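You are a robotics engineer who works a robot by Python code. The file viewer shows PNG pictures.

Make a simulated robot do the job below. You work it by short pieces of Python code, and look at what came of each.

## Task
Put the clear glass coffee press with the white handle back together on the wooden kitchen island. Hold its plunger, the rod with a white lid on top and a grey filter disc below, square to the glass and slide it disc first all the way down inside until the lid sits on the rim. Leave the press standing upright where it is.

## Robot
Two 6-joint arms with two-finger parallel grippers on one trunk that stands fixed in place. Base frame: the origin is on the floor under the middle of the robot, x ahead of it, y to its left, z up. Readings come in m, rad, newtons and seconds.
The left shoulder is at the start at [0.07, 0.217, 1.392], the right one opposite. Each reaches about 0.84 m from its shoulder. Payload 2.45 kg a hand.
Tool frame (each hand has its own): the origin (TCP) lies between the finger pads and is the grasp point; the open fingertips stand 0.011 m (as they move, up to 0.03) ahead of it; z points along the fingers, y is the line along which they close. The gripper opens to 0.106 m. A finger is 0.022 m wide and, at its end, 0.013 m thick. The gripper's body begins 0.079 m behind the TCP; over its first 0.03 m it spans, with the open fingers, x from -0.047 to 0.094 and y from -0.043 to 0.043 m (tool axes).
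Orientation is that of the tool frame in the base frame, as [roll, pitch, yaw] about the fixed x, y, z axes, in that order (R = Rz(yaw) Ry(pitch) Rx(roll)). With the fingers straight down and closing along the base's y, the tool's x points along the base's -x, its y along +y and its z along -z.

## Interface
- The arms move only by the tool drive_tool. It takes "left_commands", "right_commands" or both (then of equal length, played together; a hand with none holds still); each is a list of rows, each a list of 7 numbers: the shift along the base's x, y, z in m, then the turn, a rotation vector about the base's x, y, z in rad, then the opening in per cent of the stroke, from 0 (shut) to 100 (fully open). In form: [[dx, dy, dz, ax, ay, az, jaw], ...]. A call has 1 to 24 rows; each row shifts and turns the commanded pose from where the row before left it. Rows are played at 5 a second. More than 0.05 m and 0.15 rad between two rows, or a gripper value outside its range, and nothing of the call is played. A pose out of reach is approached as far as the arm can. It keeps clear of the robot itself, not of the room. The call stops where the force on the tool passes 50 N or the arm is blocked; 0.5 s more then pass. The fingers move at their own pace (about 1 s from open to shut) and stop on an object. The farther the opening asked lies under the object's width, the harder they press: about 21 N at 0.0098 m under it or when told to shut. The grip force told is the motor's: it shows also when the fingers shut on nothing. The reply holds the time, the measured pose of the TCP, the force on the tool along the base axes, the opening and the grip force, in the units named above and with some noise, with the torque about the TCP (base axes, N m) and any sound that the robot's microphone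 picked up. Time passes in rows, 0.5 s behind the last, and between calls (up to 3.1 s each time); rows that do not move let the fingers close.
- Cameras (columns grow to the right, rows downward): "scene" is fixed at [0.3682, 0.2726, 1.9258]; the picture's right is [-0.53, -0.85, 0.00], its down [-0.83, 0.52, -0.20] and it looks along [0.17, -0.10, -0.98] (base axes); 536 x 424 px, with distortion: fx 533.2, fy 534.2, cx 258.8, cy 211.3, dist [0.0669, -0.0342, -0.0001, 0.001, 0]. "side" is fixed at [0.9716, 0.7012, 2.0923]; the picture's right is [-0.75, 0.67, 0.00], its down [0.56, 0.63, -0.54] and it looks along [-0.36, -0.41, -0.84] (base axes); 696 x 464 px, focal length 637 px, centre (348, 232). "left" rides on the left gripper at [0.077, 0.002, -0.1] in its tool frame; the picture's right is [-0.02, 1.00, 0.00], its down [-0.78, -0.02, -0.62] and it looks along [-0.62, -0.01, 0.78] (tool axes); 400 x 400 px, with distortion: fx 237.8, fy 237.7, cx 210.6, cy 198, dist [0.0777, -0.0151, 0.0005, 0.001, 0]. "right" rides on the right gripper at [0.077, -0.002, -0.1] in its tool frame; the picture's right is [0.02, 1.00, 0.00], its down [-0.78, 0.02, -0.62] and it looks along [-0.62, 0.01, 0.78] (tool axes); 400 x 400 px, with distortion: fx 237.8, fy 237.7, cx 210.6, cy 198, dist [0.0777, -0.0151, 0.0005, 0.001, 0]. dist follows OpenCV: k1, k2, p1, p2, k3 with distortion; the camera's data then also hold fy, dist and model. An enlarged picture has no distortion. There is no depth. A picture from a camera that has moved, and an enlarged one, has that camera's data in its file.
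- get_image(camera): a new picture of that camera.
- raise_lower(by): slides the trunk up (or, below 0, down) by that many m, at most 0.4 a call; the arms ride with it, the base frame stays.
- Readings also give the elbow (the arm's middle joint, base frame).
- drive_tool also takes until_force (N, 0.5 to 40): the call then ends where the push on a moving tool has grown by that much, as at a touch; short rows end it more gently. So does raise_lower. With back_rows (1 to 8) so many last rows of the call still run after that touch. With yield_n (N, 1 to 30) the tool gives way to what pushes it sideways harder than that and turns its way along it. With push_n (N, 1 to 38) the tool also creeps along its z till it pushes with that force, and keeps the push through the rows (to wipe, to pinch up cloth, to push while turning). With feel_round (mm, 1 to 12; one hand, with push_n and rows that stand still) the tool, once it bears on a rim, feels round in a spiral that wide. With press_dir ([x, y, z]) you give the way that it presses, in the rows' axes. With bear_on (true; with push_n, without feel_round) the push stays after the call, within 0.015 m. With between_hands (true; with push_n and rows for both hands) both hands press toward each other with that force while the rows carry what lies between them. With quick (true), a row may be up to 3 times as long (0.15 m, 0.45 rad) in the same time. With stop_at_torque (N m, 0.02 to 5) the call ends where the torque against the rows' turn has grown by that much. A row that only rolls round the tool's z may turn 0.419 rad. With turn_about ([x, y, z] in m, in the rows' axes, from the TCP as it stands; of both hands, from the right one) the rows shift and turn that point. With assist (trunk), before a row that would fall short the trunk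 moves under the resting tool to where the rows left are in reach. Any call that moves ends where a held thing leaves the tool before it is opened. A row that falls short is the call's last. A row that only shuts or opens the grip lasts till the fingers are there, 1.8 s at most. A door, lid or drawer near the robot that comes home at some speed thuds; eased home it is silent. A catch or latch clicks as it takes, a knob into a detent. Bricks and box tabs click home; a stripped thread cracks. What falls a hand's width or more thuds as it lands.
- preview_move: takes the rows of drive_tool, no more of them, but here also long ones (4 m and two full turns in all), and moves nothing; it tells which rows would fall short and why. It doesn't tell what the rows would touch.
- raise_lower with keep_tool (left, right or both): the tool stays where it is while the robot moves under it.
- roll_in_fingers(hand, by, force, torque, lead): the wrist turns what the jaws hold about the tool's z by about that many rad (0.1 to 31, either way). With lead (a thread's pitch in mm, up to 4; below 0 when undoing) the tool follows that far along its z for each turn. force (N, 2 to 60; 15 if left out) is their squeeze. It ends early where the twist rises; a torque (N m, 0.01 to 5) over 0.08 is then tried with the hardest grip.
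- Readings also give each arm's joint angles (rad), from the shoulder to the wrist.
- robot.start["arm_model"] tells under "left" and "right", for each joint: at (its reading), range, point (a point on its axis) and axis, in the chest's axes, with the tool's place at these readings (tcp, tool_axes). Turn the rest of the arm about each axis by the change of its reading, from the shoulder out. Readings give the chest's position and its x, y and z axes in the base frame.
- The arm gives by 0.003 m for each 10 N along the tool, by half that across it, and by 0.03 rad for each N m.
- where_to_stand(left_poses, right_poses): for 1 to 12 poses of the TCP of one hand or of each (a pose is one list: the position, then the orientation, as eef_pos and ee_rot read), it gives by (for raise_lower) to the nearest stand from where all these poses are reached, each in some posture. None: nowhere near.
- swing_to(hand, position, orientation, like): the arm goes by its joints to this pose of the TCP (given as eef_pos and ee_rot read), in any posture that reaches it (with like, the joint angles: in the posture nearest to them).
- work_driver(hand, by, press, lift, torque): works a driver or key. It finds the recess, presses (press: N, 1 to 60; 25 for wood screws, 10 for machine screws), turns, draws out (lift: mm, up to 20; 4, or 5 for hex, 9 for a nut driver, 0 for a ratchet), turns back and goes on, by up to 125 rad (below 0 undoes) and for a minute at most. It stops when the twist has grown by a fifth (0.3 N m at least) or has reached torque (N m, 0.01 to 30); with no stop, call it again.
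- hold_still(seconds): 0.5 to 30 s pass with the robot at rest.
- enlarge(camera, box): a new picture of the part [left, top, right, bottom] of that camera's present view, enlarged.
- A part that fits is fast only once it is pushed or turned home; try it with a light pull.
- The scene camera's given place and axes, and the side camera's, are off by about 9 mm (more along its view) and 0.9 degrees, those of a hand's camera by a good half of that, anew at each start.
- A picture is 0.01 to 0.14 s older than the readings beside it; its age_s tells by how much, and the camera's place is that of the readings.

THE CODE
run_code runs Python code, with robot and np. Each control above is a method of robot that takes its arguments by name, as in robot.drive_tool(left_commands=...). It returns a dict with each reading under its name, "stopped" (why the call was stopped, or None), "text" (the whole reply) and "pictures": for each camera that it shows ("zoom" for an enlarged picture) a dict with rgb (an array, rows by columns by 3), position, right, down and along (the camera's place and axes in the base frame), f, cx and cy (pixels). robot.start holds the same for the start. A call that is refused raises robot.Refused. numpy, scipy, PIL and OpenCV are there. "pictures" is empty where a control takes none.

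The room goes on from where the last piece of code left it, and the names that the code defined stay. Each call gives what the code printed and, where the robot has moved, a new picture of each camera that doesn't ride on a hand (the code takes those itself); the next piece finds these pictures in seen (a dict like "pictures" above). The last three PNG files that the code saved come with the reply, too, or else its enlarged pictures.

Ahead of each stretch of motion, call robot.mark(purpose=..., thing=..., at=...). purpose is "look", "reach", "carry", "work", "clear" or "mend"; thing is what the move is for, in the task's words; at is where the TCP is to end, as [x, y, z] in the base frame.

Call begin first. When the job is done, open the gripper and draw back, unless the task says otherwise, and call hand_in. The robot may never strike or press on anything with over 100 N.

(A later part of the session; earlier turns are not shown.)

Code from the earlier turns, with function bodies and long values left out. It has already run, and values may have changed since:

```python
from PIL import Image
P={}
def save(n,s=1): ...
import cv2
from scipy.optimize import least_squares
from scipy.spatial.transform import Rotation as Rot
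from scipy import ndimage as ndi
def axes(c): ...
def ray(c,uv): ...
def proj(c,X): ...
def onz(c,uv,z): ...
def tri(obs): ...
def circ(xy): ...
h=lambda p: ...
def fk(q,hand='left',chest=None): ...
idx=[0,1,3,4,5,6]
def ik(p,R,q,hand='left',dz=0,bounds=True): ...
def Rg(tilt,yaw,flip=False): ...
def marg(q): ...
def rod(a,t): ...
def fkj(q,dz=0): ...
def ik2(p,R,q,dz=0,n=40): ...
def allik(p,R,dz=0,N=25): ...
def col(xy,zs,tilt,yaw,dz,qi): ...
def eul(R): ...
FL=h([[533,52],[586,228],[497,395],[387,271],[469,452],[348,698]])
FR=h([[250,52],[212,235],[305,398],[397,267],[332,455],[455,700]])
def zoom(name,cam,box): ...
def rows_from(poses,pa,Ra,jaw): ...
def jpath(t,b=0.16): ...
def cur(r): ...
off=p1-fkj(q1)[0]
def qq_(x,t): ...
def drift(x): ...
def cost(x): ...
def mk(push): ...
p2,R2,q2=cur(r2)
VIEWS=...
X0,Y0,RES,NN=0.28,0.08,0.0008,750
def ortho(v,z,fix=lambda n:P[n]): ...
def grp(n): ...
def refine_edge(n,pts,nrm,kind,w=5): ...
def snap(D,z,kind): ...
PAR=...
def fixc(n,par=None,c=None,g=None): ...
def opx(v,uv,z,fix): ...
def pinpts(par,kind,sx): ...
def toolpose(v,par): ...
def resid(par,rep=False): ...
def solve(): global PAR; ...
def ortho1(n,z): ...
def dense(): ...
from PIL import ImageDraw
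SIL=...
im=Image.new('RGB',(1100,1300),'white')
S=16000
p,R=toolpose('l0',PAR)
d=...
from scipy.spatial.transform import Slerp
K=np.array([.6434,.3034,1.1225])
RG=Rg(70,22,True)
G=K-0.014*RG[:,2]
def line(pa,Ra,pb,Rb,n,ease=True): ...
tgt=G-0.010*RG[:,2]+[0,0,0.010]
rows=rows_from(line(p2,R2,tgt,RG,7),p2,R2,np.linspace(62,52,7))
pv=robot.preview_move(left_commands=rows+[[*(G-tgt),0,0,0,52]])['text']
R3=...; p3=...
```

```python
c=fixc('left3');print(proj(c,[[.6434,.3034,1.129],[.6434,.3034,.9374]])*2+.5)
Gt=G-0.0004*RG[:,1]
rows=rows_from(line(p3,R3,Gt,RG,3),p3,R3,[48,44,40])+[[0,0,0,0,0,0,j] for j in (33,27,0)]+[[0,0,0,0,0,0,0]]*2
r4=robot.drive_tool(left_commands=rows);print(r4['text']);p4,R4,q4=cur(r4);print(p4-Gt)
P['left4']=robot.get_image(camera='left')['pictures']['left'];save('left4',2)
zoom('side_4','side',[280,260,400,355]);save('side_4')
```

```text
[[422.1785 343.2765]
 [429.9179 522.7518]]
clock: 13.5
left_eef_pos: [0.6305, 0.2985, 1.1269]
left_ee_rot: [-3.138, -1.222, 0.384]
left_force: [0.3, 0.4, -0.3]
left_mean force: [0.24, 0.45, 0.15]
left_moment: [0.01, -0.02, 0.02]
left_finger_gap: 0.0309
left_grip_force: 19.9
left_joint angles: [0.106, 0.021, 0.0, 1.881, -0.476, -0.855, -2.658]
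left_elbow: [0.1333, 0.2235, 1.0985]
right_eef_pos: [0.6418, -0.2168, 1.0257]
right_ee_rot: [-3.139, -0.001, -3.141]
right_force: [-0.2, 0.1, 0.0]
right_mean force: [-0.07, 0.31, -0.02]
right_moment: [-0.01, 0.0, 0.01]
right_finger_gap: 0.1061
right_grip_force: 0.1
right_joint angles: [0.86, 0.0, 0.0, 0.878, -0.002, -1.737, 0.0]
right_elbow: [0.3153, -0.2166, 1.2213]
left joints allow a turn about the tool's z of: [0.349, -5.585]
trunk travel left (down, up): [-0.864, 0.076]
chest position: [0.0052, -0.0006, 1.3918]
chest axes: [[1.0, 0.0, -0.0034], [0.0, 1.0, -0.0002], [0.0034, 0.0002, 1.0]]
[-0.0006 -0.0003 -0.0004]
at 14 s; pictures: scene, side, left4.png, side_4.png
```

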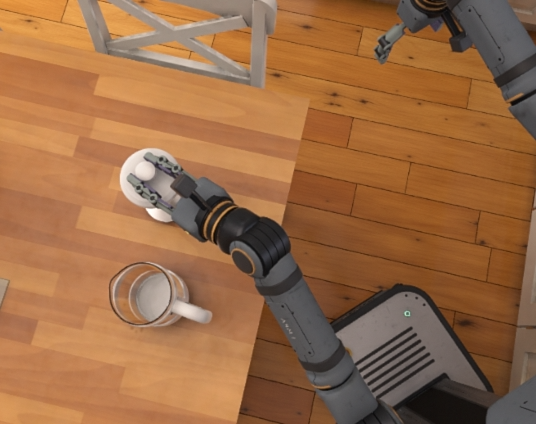

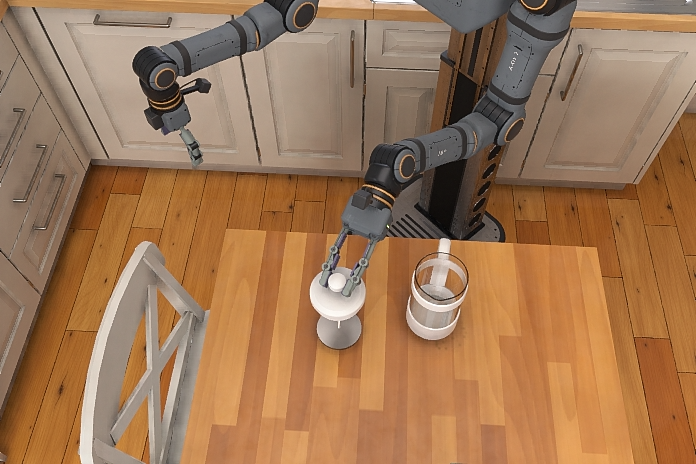

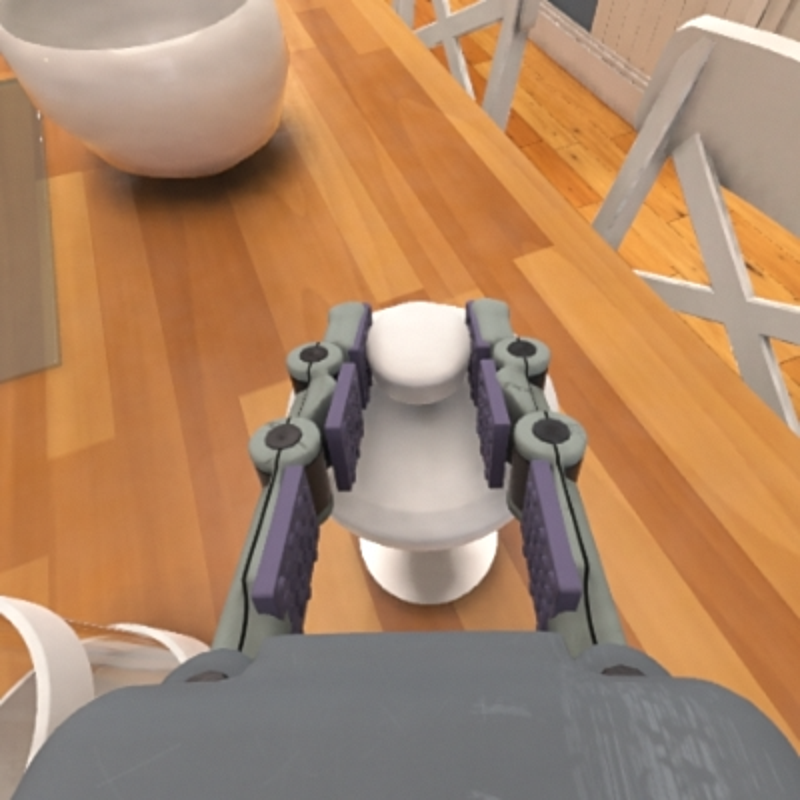

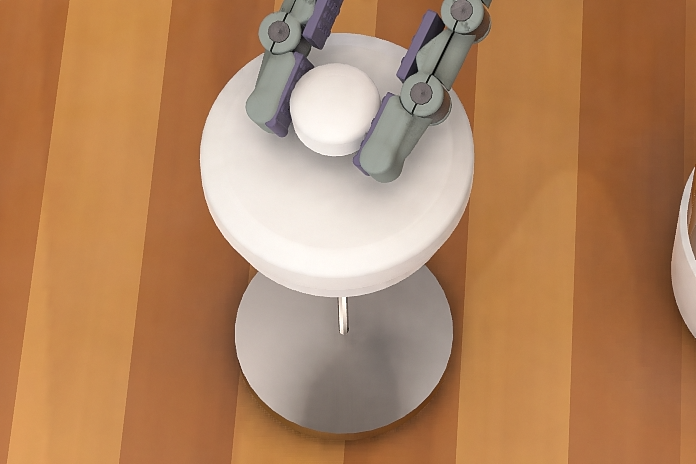

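```python
kt=R4.T@(K-p4);print(kt)
GC=PAR['rim'][:2].copy();ZR=PAR['rim'][2]
def poseK(k,dyaw):
    R=Rot.from_euler('z',np.radians(dyaw)).as_matrix()@R4;return np.array(k)-R@kt,R
from scipy.interpolate import PchipInterpolator as PI
# (fraction of way, lift, yaw)
kn=np.array([[0,0,0],[0,.03,1],[.05,.10,8],[.16,.165,17],[.38,.197,27],[.7,.198,40],[1,.188,50]])
sl=np.r_[0,np.cumsum(np.hypot(np.diff(kn[:,0])*.184,np.diff(kn[:,1])))];f=PI(sl/sl[-1],kn)
t=np.linspace(0,1,21)[1:];t=.75*(1-np.cos(np.pi*t))/2+.25*t
poses=[];q=q4.copy()
for a,l,y in f(t):
    k=np.r_[K[:2]+(GC-K[:2])*a,K[2]+l];poses.append(poseK(k,y));q,e,s=ik2(poses[-1][0]-off,poses[-1][1],q)
    print(k,round(y),q[idx].round(2),'m %.2f s %.3f'%(marg(q),s),'gap %.3f over rim %.3f'%(np.linalg.norm(k[:2]-GC)-.0435-.05,.929+l-1.102))
rows=rows_from(poses,p4,R4,0)
print(robot.preview_move(left_commands=rows+[[0,0,-.043,0,0,0,0]]*4)['text'])
```

```text
[0.0006 0.0003 0.0145]
[0.6434 0.3034 1.1283] 0 [ 0.11  0.01  1.9  -0.47 -0.87 -2.67] m 0.33 s 0.106 gap 0.090 over rim -0.167
[0.6434 0.3034 1.1371] 0 [ 0.12  0.01  1.91 -0.47 -0.9  -2.68] m 0.32 s 0.106 gap 0.090 over rim -0.158
[0.6434 0.3034 1.1488] 1 [ 0.14  0.    1.93 -0.47 -0.93 -2.7 ] m 0.30 s 0.106 gap 0.090 over rim -0.147
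[0.6431 0.3036 1.1632] 2 [ 0.16 -0.01  1.95 -0.48 -0.97 -2.72] m 0.29 s 0.106 gap 0.090 over rim -0.132
[0.6418 0.3045 1.1802] 3 [ 0.19 -0.03  1.97 -0.51 -1.03 -2.73] m 0.27 s 0.104 gap 0.088 over rim -0.115
[0.6393 0.3061 1.1993] 5 [ 0.23 -0.06  1.99 -0.55 -1.08 -2.74] m 0.26 s 0.103 gap 0.085 over rim -0.096
[0.6361 0.3082 1.2199] 8 [ 0.27 -0.09  2.   -0.61 -1.14 -2.75] m 0.25 s 0.101 gap 0.081 over rim -0.076
[0.6323 0.3107 1.2424] 10 [ 0.32 -0.13  2.02 -0.67 -1.2  -2.77] m 0.23 s 0.100 gap 0.077 over rim -0.053
[0.6268 0.3143 1.2659] 13 [ 0.38 -0.16  2.03 -0.73 -1.26 -2.78] m 0.22 s 0.099 gap 0.070 over rim -0.030
[0.6192 0.3193 1.2867] 17 [ 0.43 -0.2   2.03 -0.81 -1.32 -2.79] m 0.21 s 0.098 gap 0.061 over rim -0.009
[0.6064 0.3278 1.3058] 21 [ 0.47 -0.22  2.04 -0.89 -1.37 -2.79] m 0.18 s 0.097 gap 0.046 over rim 0.010
[0.5891 0.3391 1.3187] 26 [ 0.49 -0.24  2.06 -0.98 -1.42 -2.79] m 0.17 s 0.096 gap 0.025 over rim 0.023
[0.5718 0.3505 1.32  ] 31 [ 0.49 -0.24  2.07 -1.06 -1.45 -2.76] m 0.16 s 0.095 gap 0.004 over rim 0.024
[0.5538 0.3624 1.3204] 36 [ 0.49 -0.24  2.08 -1.13 -1.49 -2.73] m 0.16 s 0.094 gap -0.017 over rim 0.025
[0.5374 0.3732 1.3205] 40 [ 0.48 -0.23  2.09 -1.18 -1.52 -2.7 ] m 0.18 s 0.094 gap -0.037 over rim 0.025
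[0.5234 0.3824 1.3195] 43 [ 0.47 -0.21  2.11 -1.21 -1.55 -2.68] m 0.19 s 0.093 gap -0.054 over rim 0.024
[0.5115 0.3903 1.3171] 46 [ 0.46 -0.19  2.12 -1.23 -1.58 -2.66] m 0.21 s 0.092 gap -0.068 over rim 0.022
[0.5018 0.3966 1.3143] 48 [ 0.45 -0.17  2.13 -1.24 -1.61 -2.65] m 0.23 s 0.091 gap -0.079 over rim 0.019
[0.4947 0.4013 1.3121] 49 [ 0.44 -0.15  2.14 -1.24 -1.62 -2.64] m 0.25 s 0.091 gap -0.088 over rim 0.017
[0.49   0.4044 1.3105] 50 [ 0.43 -0.14  2.14 -1.25 -1.64 -2.63] m 0.26 s 0.090 gap -0.093 over rim 0.015
left hand would fall short: row 13, 14, 15, 16, 17, 18, 19, 21, 22, 23, 24 (row 13: the arm would meet the robot's body; short by 0.012 m and 0.052 rad; another posture of the arm reaches the last pose; with assist the robot looks for a place from which the rows are in reach)
at 14 s; pictures: scene, side
```

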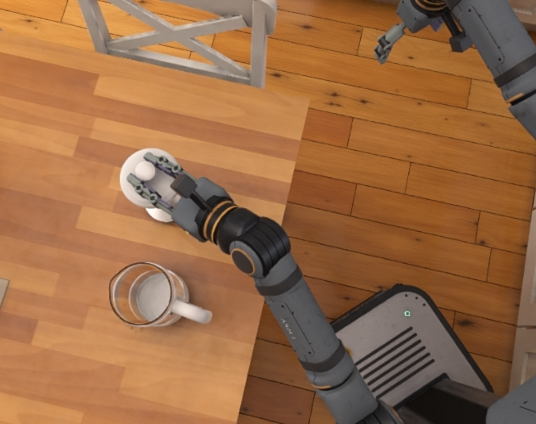

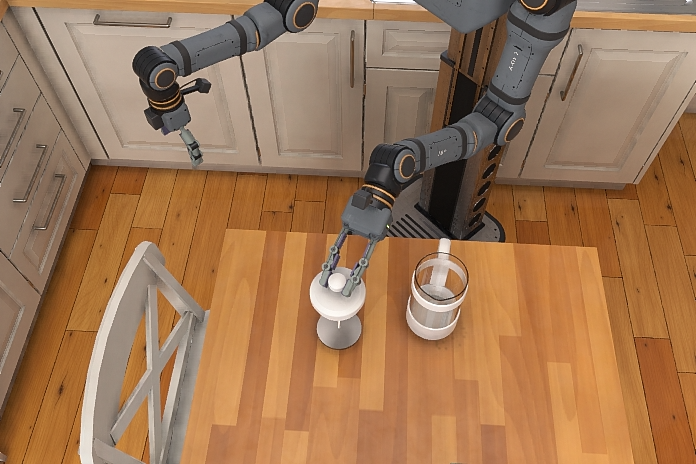

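```python
def carry(Y,ys,show=False):
    kn=np.array([[0,0,0],[0,.03,0],[.05,.10,0],[.16,.165,0],[.38,.197,0],[.7,.198,0],[1,.188,0]],float);kn[:,2]=np.array(ys)*Y
    f=PI(sl/sl[-1],kn);poses=[];q=q4.copy();mm=9;ss=9
    for a,l,y in f(t):
        k=np.r_[K[:2]+(GC-K[:2])*a,K[2]+l];poses.append(poseK(k,y));q,e,s=ik2(poses[-1][0]-off,poses[-1][1],q);mm=min(mm,marg(q));ss=min(ss,s)
        if show:print(k,round(y),q[idx].round(2),'m %.2f s %.3f'%(marg(q),s))
    qe=ik2(poses[-1][0]-off-[0,0,.17],poses[-1][1],q)[0]
    print(Y,'m %.2f s %.3f'%(mm,ss),q[idx].round(2),qe[idx].round(2))
    return poses
ys=[0,.01,.1,.22,.42,.72,1]
for Y in (30,33,36,39,42,45):
    rows=rows_from(carry(Y,ys),p4,R4,0)
    print('   ',robot.preview_move(left_commands=rows+[[0,0,-.043,0,0,0,0]]*4)['text'])
```

```text
30 m 0.12 s 0.045 [ 0.29  0.18  2.39 -0.7  -1.71 -2.69] [-0.15  0.12  2.22 -0.83 -1.27 -2.26]
    every row is in reach
33 m 0.14 s 0.052 [ 0.31  0.09  2.36 -0.82 -1.68 -2.72] [-0.12  0.06  2.19 -0.9  -1.29 -2.26]
    every row is in reach
36 m 0.13 s 0.059 [ 0.33  0.02  2.33 -0.92 -1.65 -2.73] [-0.09  0.01  2.16 -0.97 -1.3  -2.25]
    every row is in reach
39 m 0.14 s 0.065 [ 0.35 -0.04  2.29 -1.   -1.63 -2.72] [-0.05 -0.03  2.12 -1.03 -1.32 -2.24]
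    every row is in reach
42 m 0.14 s 0.072 [ 0.37 -0.08  2.25 -1.08 -1.62 -2.7 ] [-0.02 -0.06  2.09 -1.09 -1.35 -2.22]
    every row is in reach
45 m 0.14 s 0.078 [ 0.39 -0.11  2.21 -1.15 -1.62 -2.68] [ 0.01 -0.08  2.05 -1.14 -1.38 -2.19]
    every row is in reach
at 14 s; pictures: scene, side
```

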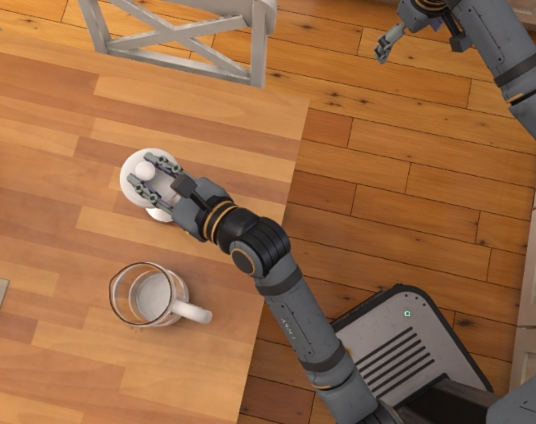

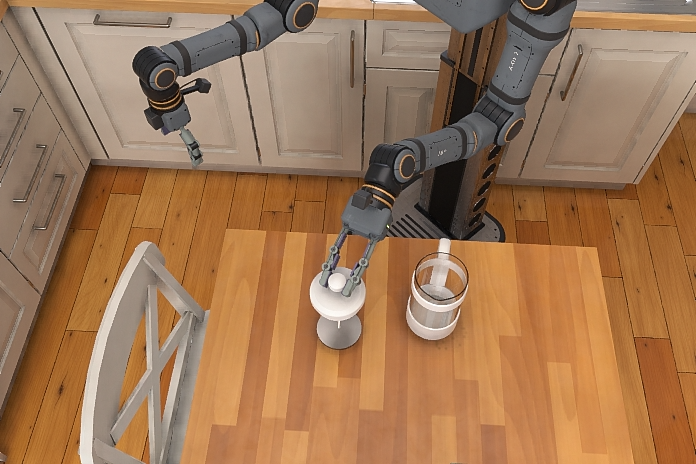

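```python
zoom('l4_pl','left',[150,205,280,335])
poses=carry(39,ys);rows=rows_from(poses,p4,R4,0)+[[0,0,0,0,0,0,0]]*2
robot.mark(purpose='carry',thing='plunger',at=poses[-1][0].tolist())
r5=robot.drive_tool(left_commands=rows);print(r5['text']);p5,R5,q5=cur(r5)
print(p5-poses[-1][0],Rot.from_matrix(R5@poses[-1][1].T).as_rotvec(),p5+R5@kt)
P['left5']=robot.get_image(camera='left')['pictures']['left']
zoom('l5_pl','left',[150,205,280,335]);save('l5_pl',2)
zoom('side_5','side',[385,225,505,315]);save('side_5',2)
zoom('scene_5','scene',[70,245,190,365]);save('scene_5',2)
```

```text
39 m 0.14 s 0.065 [ 0.35 -0.04  2.29 -1.   -1.63 -2.72] [-0.05 -0.03  2.12 -1.03 -1.32 -2.24]
clock: 18.1
left_eef_pos: [0.4839, 0.3921, 1.3152]
left_ee_rot: [3.135, -1.22, 1.072]
left_force: [0.5, -1.2, -1.4]
left_mean force: [0.19, -0.05, -1.57]
left_moment: [0.0, -0.02, -0.01]
left_finger_gap: 0.0309
left_grip_force: 20.1
left_joint angles: [0.351, -0.026, 0.0, 2.292, -0.99, -1.637, -2.712]
left_elbow: [0.1985, 0.2093, 1.1241]
right_eef_pos: [0.642, -0.2168, 1.0256]
right_ee_rot: [-3.139, -0.001, -3.141]
right_force: [0.1, 0.1, 0.9]
right_mean force: [-0.19, -0.24, 0.62]
right_moment: [0.03, -0.01, 0.0]
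right_finger_gap: 0.1061
right_grip_force: 0.0
right_joint angles: [0.86, 0.0, 0.0, 0.878, -0.002, -1.737, 0.0]
right_elbow: [0.3153, -0.2166, 1.2213]
left joints allow a turn about the tool's z of: [0.175, -5.585]
trunk travel left (down, up): [-0.864, 0.076]
chest position: [0.0055, -0.0006, 1.3918]
chest axes: [[1.0, 0.0, -0.0036], [0.0, 1.0, -0.0001], [0.0036, 0.0001, 1.0]]
[ 0.0009 -0.0004  0.0003] [-0.0034 -0.0021 -0.0022] [0.4909 0.404  1.3108]
at 18 s; pictures: scene, side, l5_pl.png, side_5.png, scene_5.png
```

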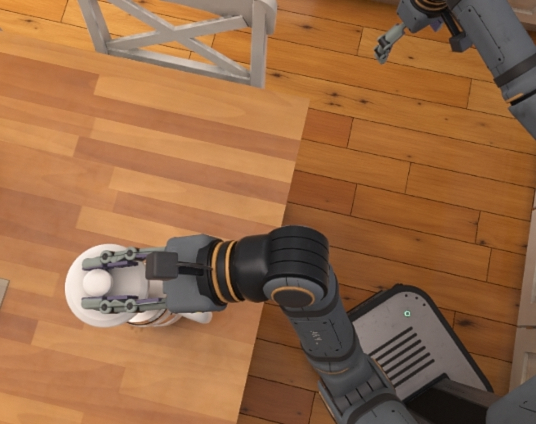

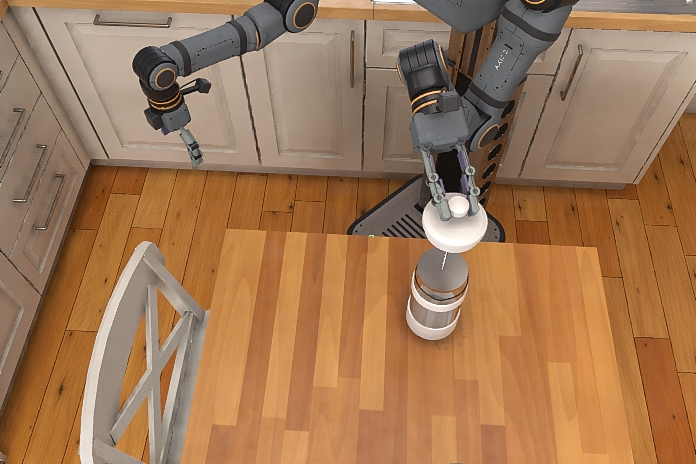

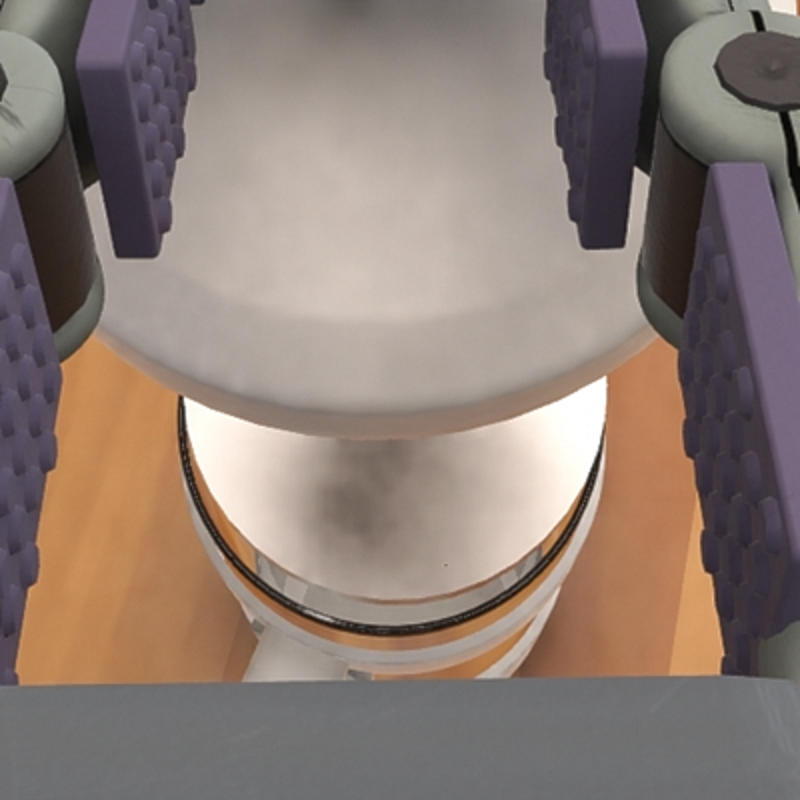

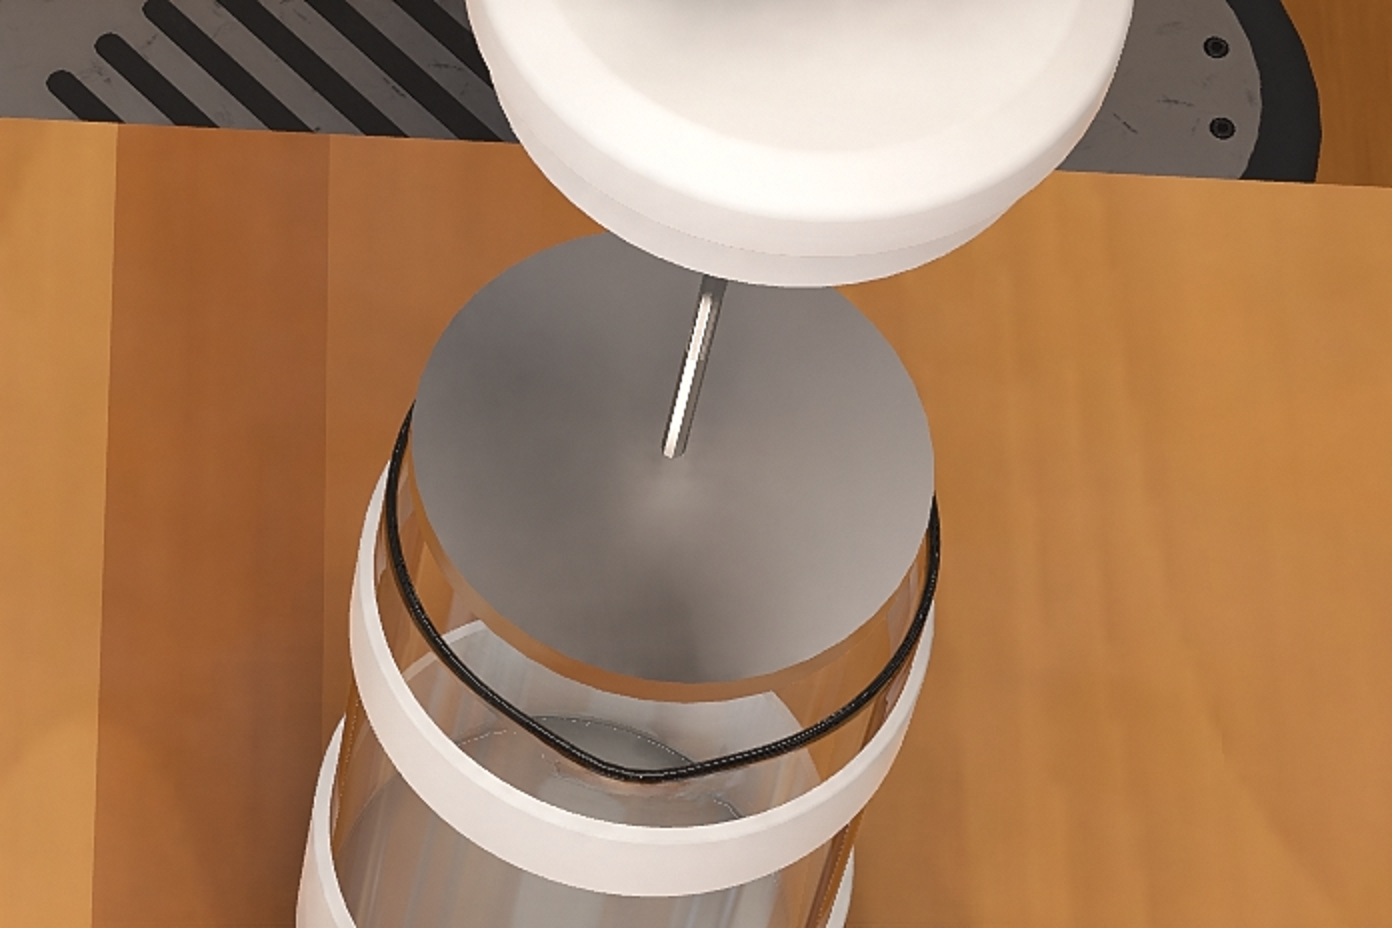

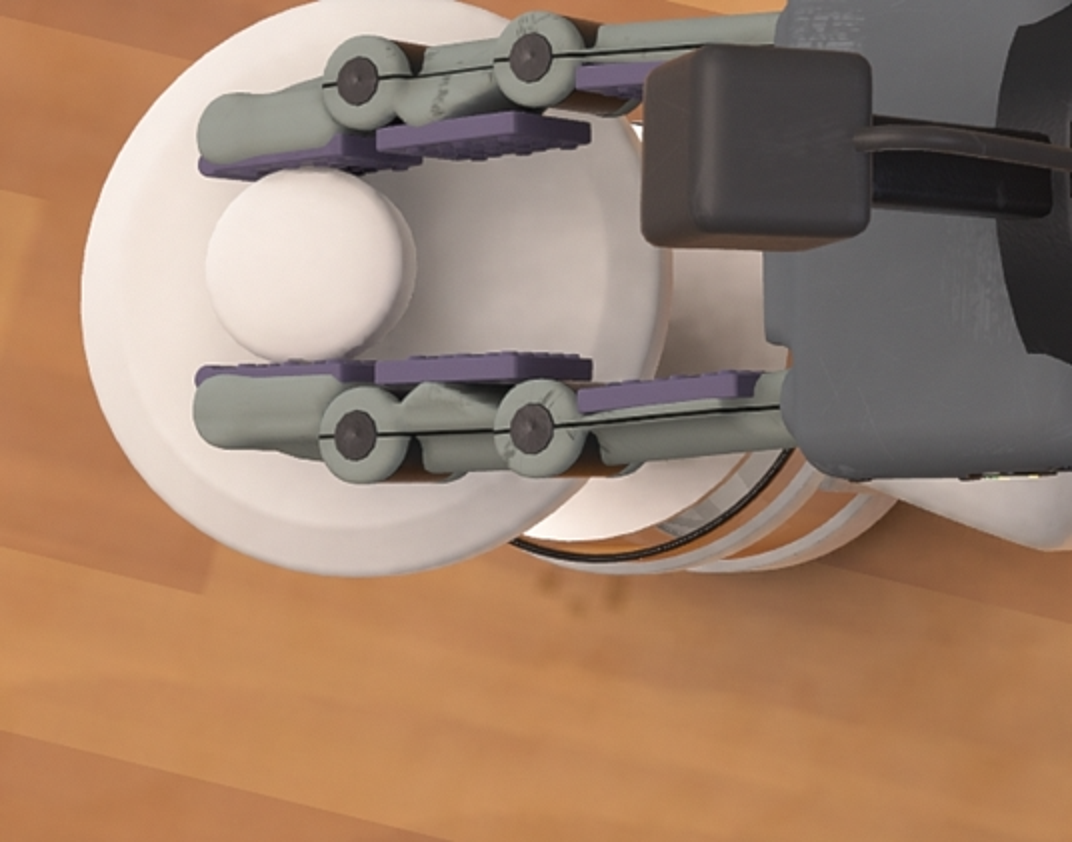

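```python
def fitc(c,pts,z,r,c0=None):
    W=onz(c,pts,z)[:,:2];s=least_squares(lambda x:np.linalg.norm(W-x,axis=1)-r,GC if c0 is None else c0);return s.x,np.std(s.fun),np.mean(s.fun)
zd=PAR['disc'][2]+p5[2]-p4[2];print(zd)
d5={'side_5':h([[413,425],[437,325],[500,270],[590,237],[850,298],[910,370],[934,465],[900,585],[810,660],[690,683],[560,655],[460,577]]),
    'l5_pl':h([[186,405],[203,480],[255,548],[320,585],[400,598],[480,580],[550,530],[595,460],[607,385]]),
    'scene_5':h([[530,532],[580,540],[640,532],[700,500],[740,460]])}
d5=snap(d5,zd,'edge')
r5_=snap({'l5_pl':h([[182,410],[192,480],[235,560],[300,610],[390,630],[480,611],[550,558],[595,475]]),'scene_5':h([[530,548],[600,557],[670,545],[730,512],[780,462]]),'side_5':h([[400,445],[391,500],[405,585],[936,530],[925,605]])},ZR,'dark')
for n in d5:
    a=fitc(fixc(n),d5[n],zd,.0435);b=fitc(fixc(n),r5_[n],ZR,.0458)
    print(n,'disc',a,'rim',b,'diff',a[0]-b[0],a[0]-GC)
print('rod foot',onz(fixc('side_5'),h([674,452]),zd)[0,:2]-GC)
dz5=p5[2]-p4[2]
print('lid scene',circ(onz(fixc('scene_5'),h([[81,305],[120,160],[220,50],[130,460],[230,550],[360,577]]),1.089+dz5)[:,:2]),'knob',circ(onz(fixc('scene_5'),h([[206,265],[240,192],[305,167],[240,338],[402,265]]),1.128+dz5)[:,:2]))
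print('lid scene0',circ(onz(fixc('scene_pl'),h([[205,360],[240,222],[350,117],[500,77],[250,510],[650,118]]),1.089)[:,:2]))
Image.fromarray(np.hstack([P['l4_pl']['rgb'],P['l5_pl']['rgb']])).resize((1600,800),Image.BICUBIC).save('cmp.png')
```

```text
1.1256985951393212
side_5 disc (array([0.4916, 0.404 ]), np.float64(0.00022073572941713122), np.float64(-6.654273693856155e-05)) rim (array([0.4906, 0.4048]), np.float64(4.7414675522402925e-05), np.float64(3.9371674558508206e-05)) diff [ 0.001  -0.0008] [ 0.0017 -0.0003]
l5_pl disc (array([0.4905, 0.4038]), np.float64(6.210020184383947e-05), np.float64(1.0913373497370117e-06)) rim (array([0.4896, 0.4043]), np.float64(0.0002838514688963386), np.float64(-2.0197553658526587e-05)) diff [ 0.0009 -0.0006] [ 0.0005 -0.0006]
scene_5 disc (array([0.4914, 0.4037]), np.float64(0.0001269274692141067), np.float64(-8.015402602343235e-06)) rim (array([0.4902, 0.4042]), np.float64(0.00017152525428516205), np.float64(-1.4626274566657826e-05)) diff [ 0.0012 -0.0005] [ 0.0014 -0.0007]
rod foot [0.0015 0.0002]
lid scene (array([0.491 , 0.4049]), np.float64(0.04842300727460529), np.float64(0.0001243215227168857)) knob (array([0.4913, 0.4037]), np.float64(0.01542069662056059), np.float64(0.00021533014610982293))
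lid scene0 (array([0.6449, 0.3037]), np.float64(0.04860420513871859), np.float64(0.00021673022037529995))
at 18 s; pictures: cmp.png
```

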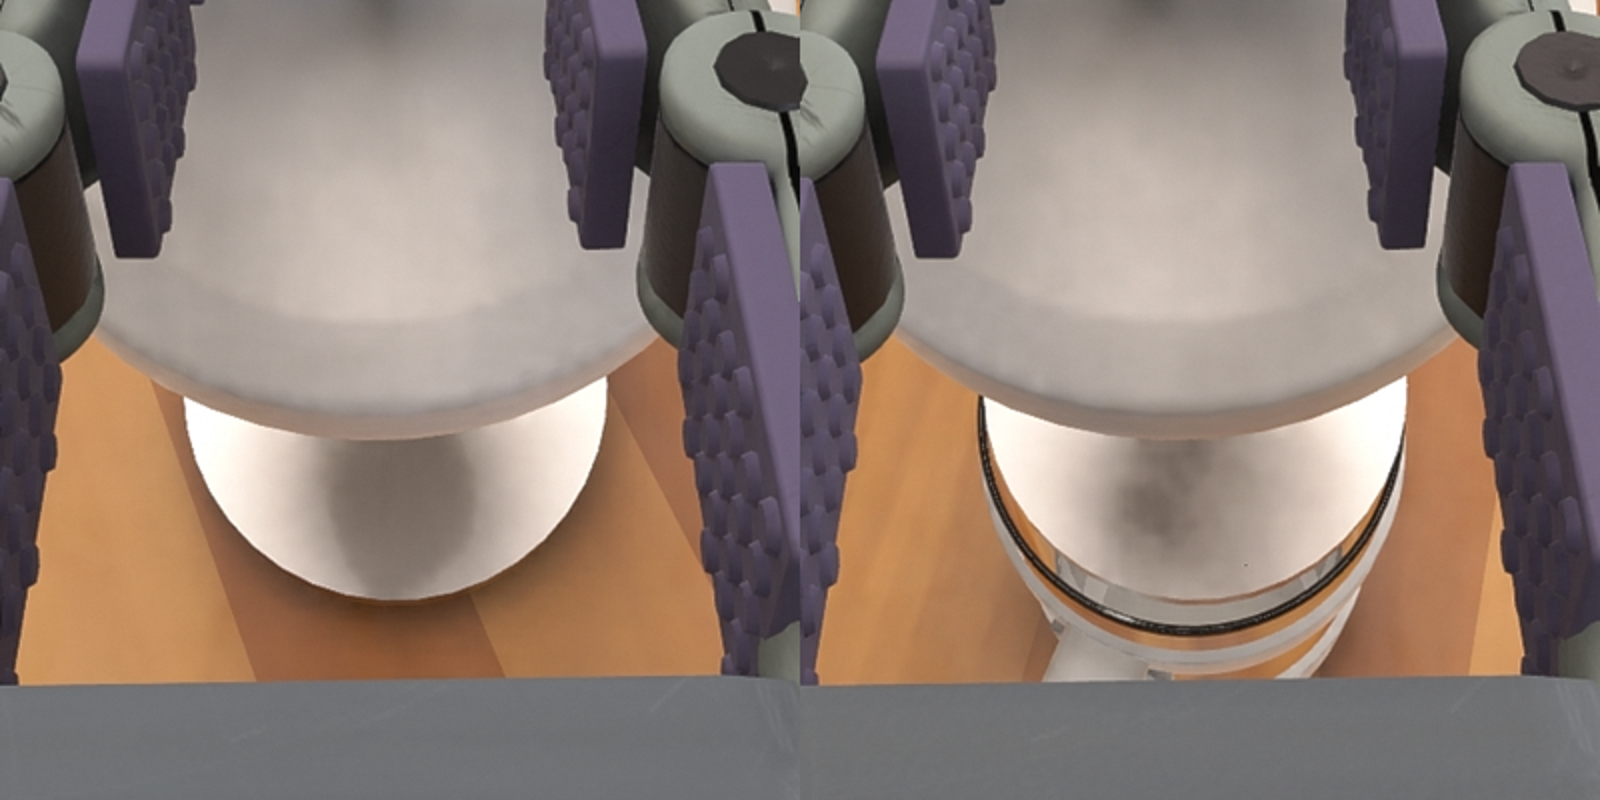

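```python
END=p5+[-.001,.0006,-0.168]
robot.mark(purpose='work',thing='plunger',at=END.tolist())
r6=robot.drive_tool(left_commands=[[-.0007,.0004,-.006,0,0,0,0],[-.0003,.0002,-.006,0,0,0,0],[0]*7,[0]*7]);p6,R6,q6=cur(r6)
print(p6,p6-p5,r6['left_mean force'],Rot.from_matrix(R6@R5.T).as_rotvec(),r6['stopped'])
def auto(n,cen,z,r,angs,kind,w):
    a=np.radians(angs);U=np.c_[np.cos(a),np.sin(a),0*a];c=fixc(n)
    for _ in range(2):
        X=np.r_[cen,z]+r*U;pts=proj(c,X);tt=proj(c,X+1e-3*np.c_[-np.sin(a),np.cos(a),0*a])-pts;nr=tt[:,::-1]*[1,-1];nr/=np.linalg.norm(nr,axis=1)[:,None]
        nr*=np.sign(((proj(c,X+1e-3*U)-pts)*nr).sum(1))[:,None]
        cen,sd,mn=fitc(c,refine_edge(n,pts,nr,kind,w),z,r)
    return cen,round(sd,5)
zoom('l6_pl','left',[150,205,280,335]);save('l6_pl',2)
zoom('side_6','side',[385,225,505,315]);save('side_6',2)
zd=PAR['disc'][2]+p6[2]-p4[2]
a=auto('side_6',GC+[.0005,.0003],zd,.0435,np.r_[-90:170:10],'edge',5);print('side disc',a,a[0]-[.4906,.4048])
a=auto('l6_pl',GC,zd,.0435,np.r_[185:305:10],'edge',3);b=auto('l6_pl',GC,ZR,.0458,np.r_[185:305:10],'dark',5);print(a,b,a[0]-b[0])
```

```text
[0.483  0.3936 1.3038] [-0.0009  0.0015 -0.0114] [-0.3, -0.29, -1.77] [0. 0. 0.] None
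side disc (array([0.4906, 0.4051]), np.float64(0.00021)) [-0.      0.0003]
(array([0.4897, 0.4046]), np.float64(0.00028)) (array([0.4894, 0.4041]), np.float64(0.00017)) [0.0003 0.0005]
at 19 s; pictures: scene, side, l6_pl.png, side_6.png
```

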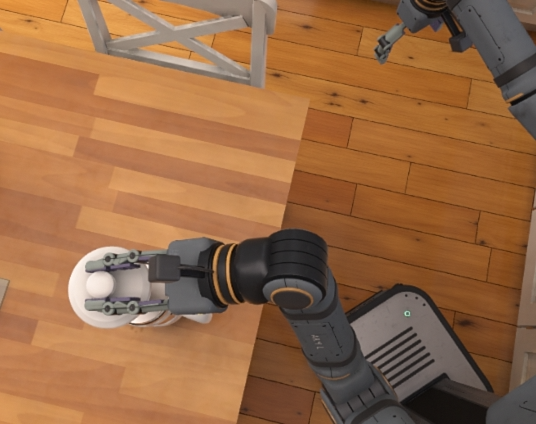

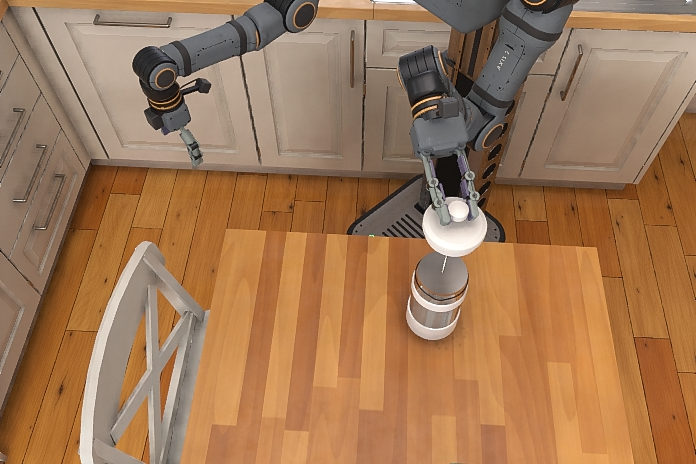

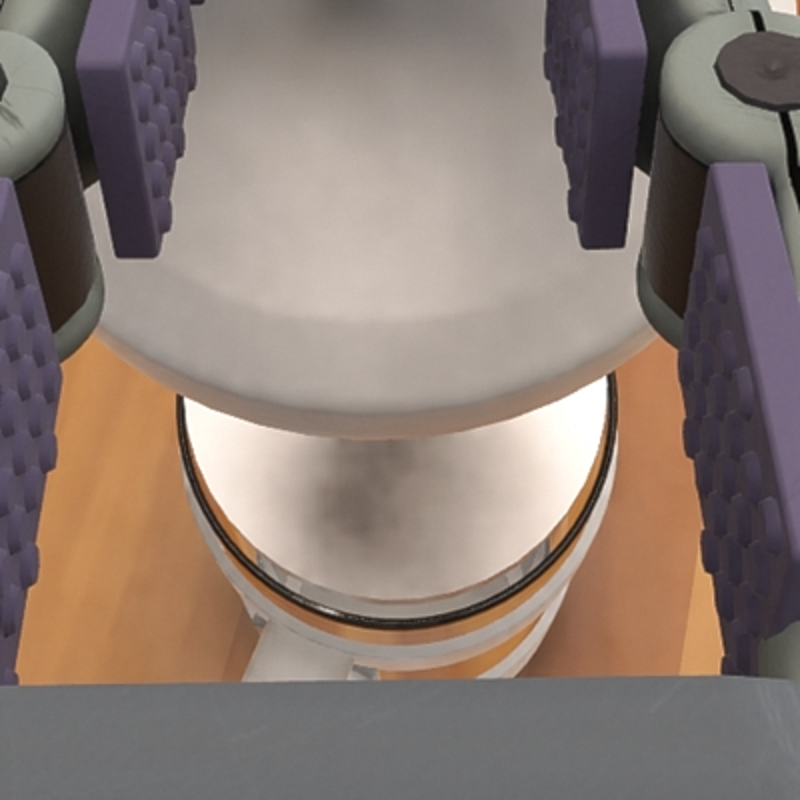

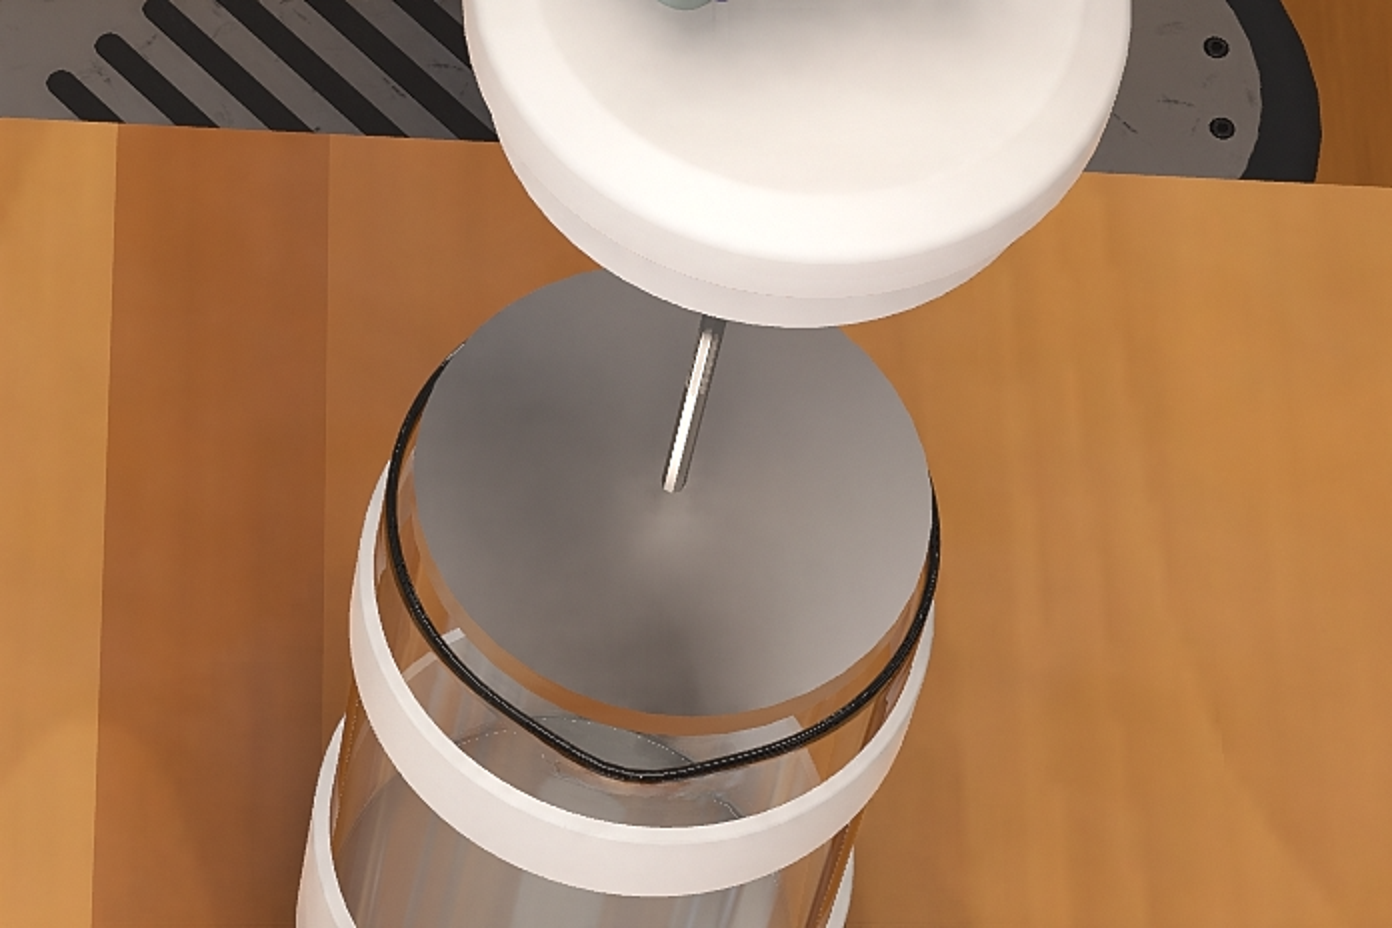

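```python
rows=[[0,-.0001,-.003,0,0,0,0]]*3+[[0,0,-.003,0,0,0,0]]*2+[[0,0,-.0065,0,0,0,0]]*18
r7=robot.drive_tool(left_commands=rows,until_force=4);p7,R7,q7=cur(r7);print(r7['text'])
print(p7-p6,Rot.from_matrix(R7@R5.T).as_rotvec())
zoom('l7_pl','left',[120,180,300,340]);save('l7_pl',2)
zoom('side_7','side',[380,225,500,345]);save('side_7',2)
zoom('scene_7','scene',[90,245,215,345]);save('scene_7',2)
```

```text
clock: 25.0
left_eef_pos: [0.4838, 0.3927, 1.1706]
left_ee_rot: [3.135, -1.22, 1.072]
left_force: [-0.4, 0.0, -0.6]
left_moment: [0.01, 0.02, -0.04]
left_finger_gap: 0.0309
left_grip_force: 20.4
left_joint angles: [-0.012, -0.017, 0.0, 2.171, -1.005, -1.37, -2.306]
left_elbow: [0.0947, 0.215, 1.0931]
right_eef_pos: [0.6419, -0.2167, 1.0257]
right_ee_rot: [-3.139, -0.001, -3.141]
right_force: [0.6, 0.5, 0.8]
right_moment: [0.01, 0.03, 0.0]
right_finger_gap: 0.1061
right_grip_force: 0.0
right_joint angles: [0.86, 0.0, 0.0, 0.876, -0.002, -1.737, 0.0]
right_elbow: [0.3153, -0.2166, 1.2213]
left joints allow a turn about the tool's z of: [0.698, -5.236]
trunk travel left (down, up): [-0.864, 0.076]
chest position: [0.0051, -0.0005, 1.3918]
chest axes: [[1.0, 0.0, -0.0033], [0.0, 1.0, -0.0002], [0.0033, 0.0002, 1.0]]
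[ 0.0008 -0.0009 -0.1332] [0. 0. 0.]
at 25 s; pictures: scene, side, l7_pl.png, side_7.png, scene_7.png
```

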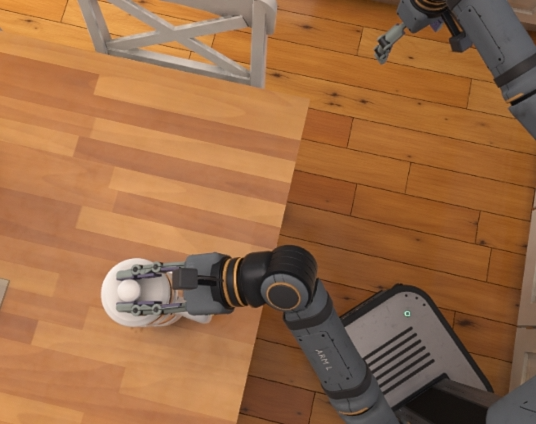

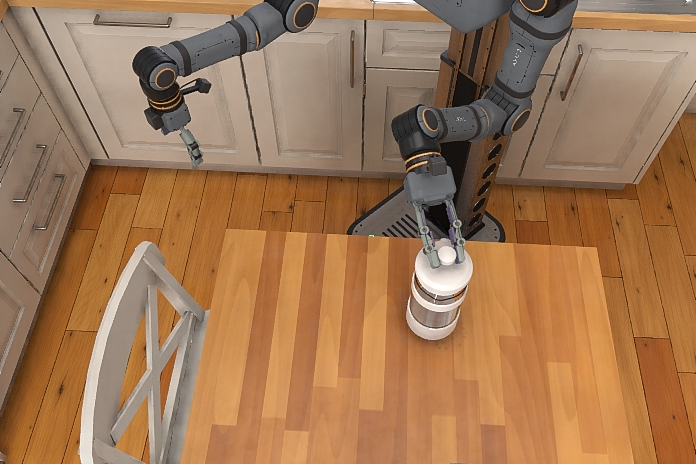

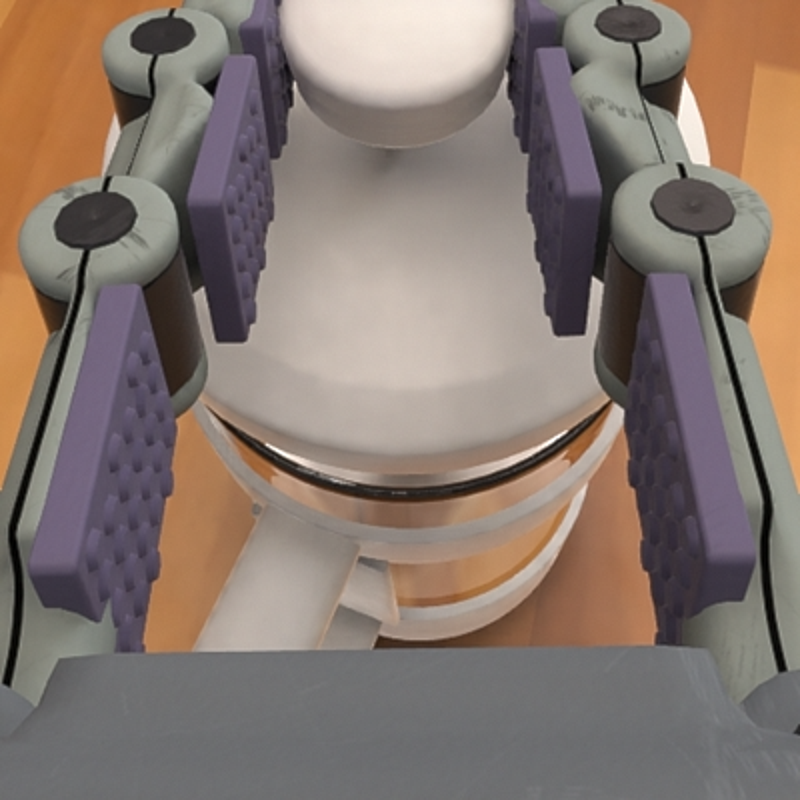

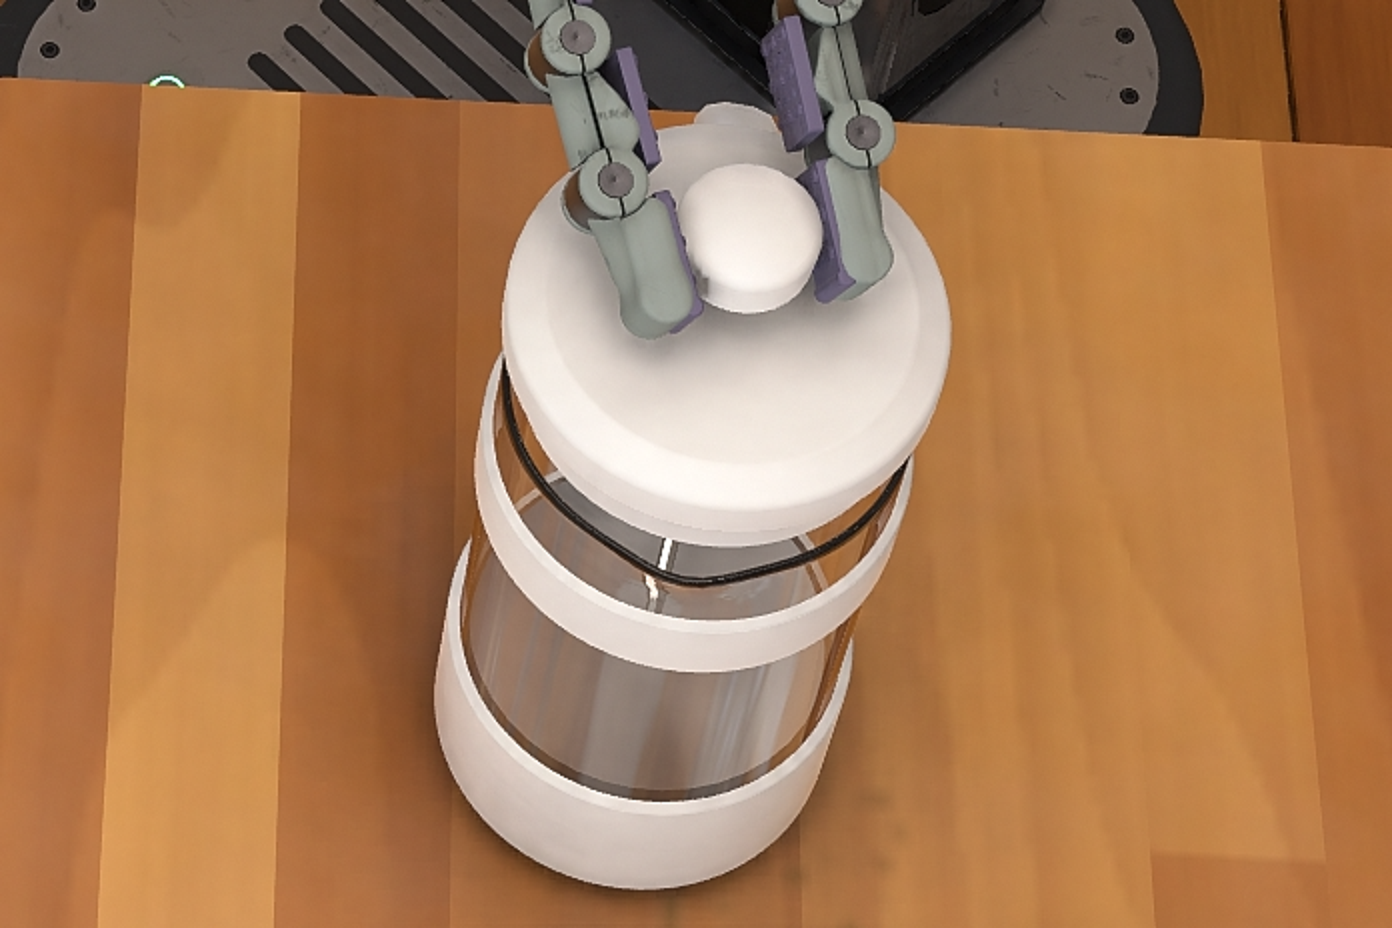

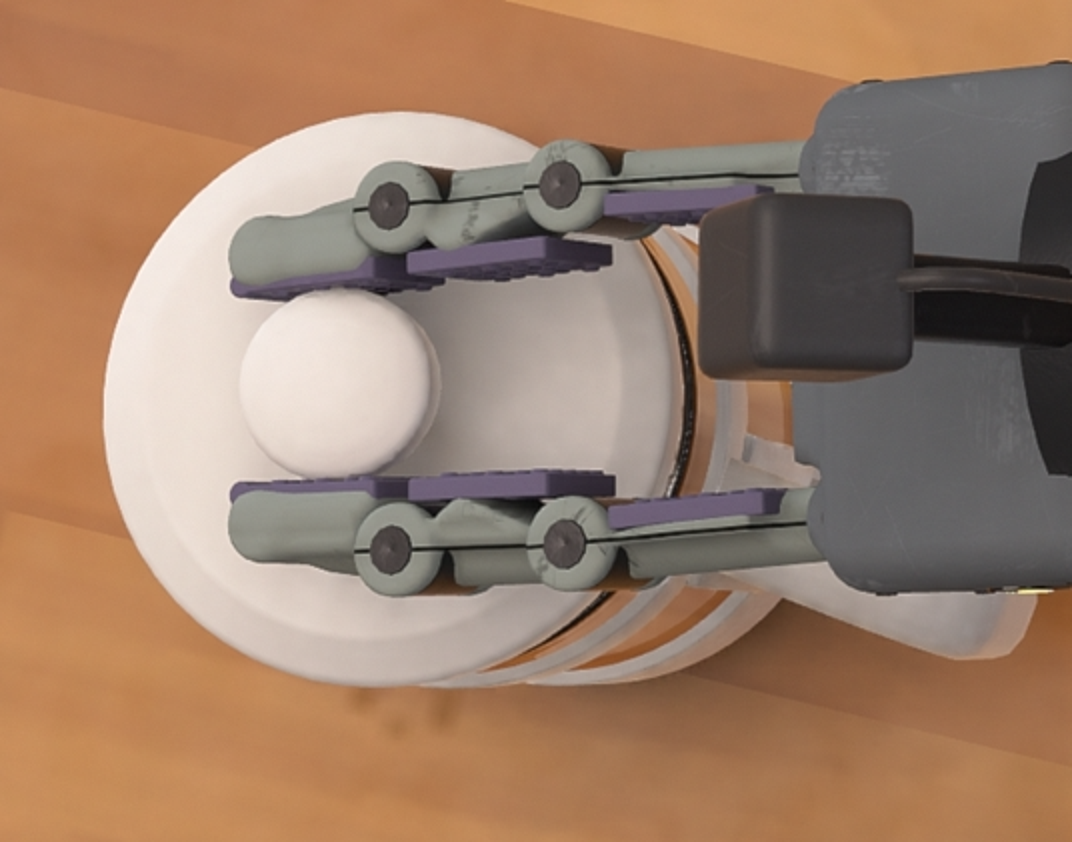

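```python
dz7=p7[2]-p4[2]
A=np.r_[-20:110:8]
for zl,rl in((1.089,.049),):
    a0=auto('scene_pl',K[:2],zl,rl,np.r_[-70:80:8],'edge',6);a=auto('scene_7',GC,zl+dz7,rl,np.r_[-35:125:8],'edge',6)
    print('scene lid',a0[0]-K[:2],a,a[0]-GC)
print('scene rim',auto('scene_7',GC,ZR,.0458,[180,185,220,228,236,244,252],'dark',5))
A=np.r_[-62:-36:4,136:176:5]
a0=auto('side_pl',K[:2],1.089,.049,A,'edge',6);a=auto('side_7',GC,1.089+dz7,.049,np.r_[-90:-58:4,110:150:5],'edge',6);print('side lid',a0[0]-K[:2],a,a[0]-[.4906,.4048])
print('knob',tri([(fixc('side_7'),h([752,227])),(fixc('scene_7'),h([336,386]))]),'knob0',tri([(fixc('side_pl'),[336,104]),(fixc('scene_pl'),h([444,292]))]))
print('rim from hand',auto('l7_pl',GC,ZR,.0458,np.r_[205:280:8],'dark',6),p7+R7@kt)
```

```text
scene lid [0.0009 0.0003] (array([0.4912, 0.4052]), np.float64(3e-05)) [0.0012 0.0008]
scene rim (array([0.4897, 0.4046]), np.float64(0.00011))
side lid [-0.0005 -0.0006] (array([0.4884, 0.4033]), np.float64(0.00013)) [-0.0022 -0.0015]
knob (array([0.4898, 0.4047, 1.1727]), [np.float64(0.00021603746002352346), np.float64(0.00021603746002344957)]) knob0 (array([0.6433, 0.3037, 1.1274]), [np.float64(0.00020060259260604635), np.float64(0.00020060259260612653)])
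rim from hand (array([0.4889, 0.4053]), np.float64(0.00017)) [0.4908 0.4046 1.1662]
at 25 s; pictures: none, as the robot has not moved
```

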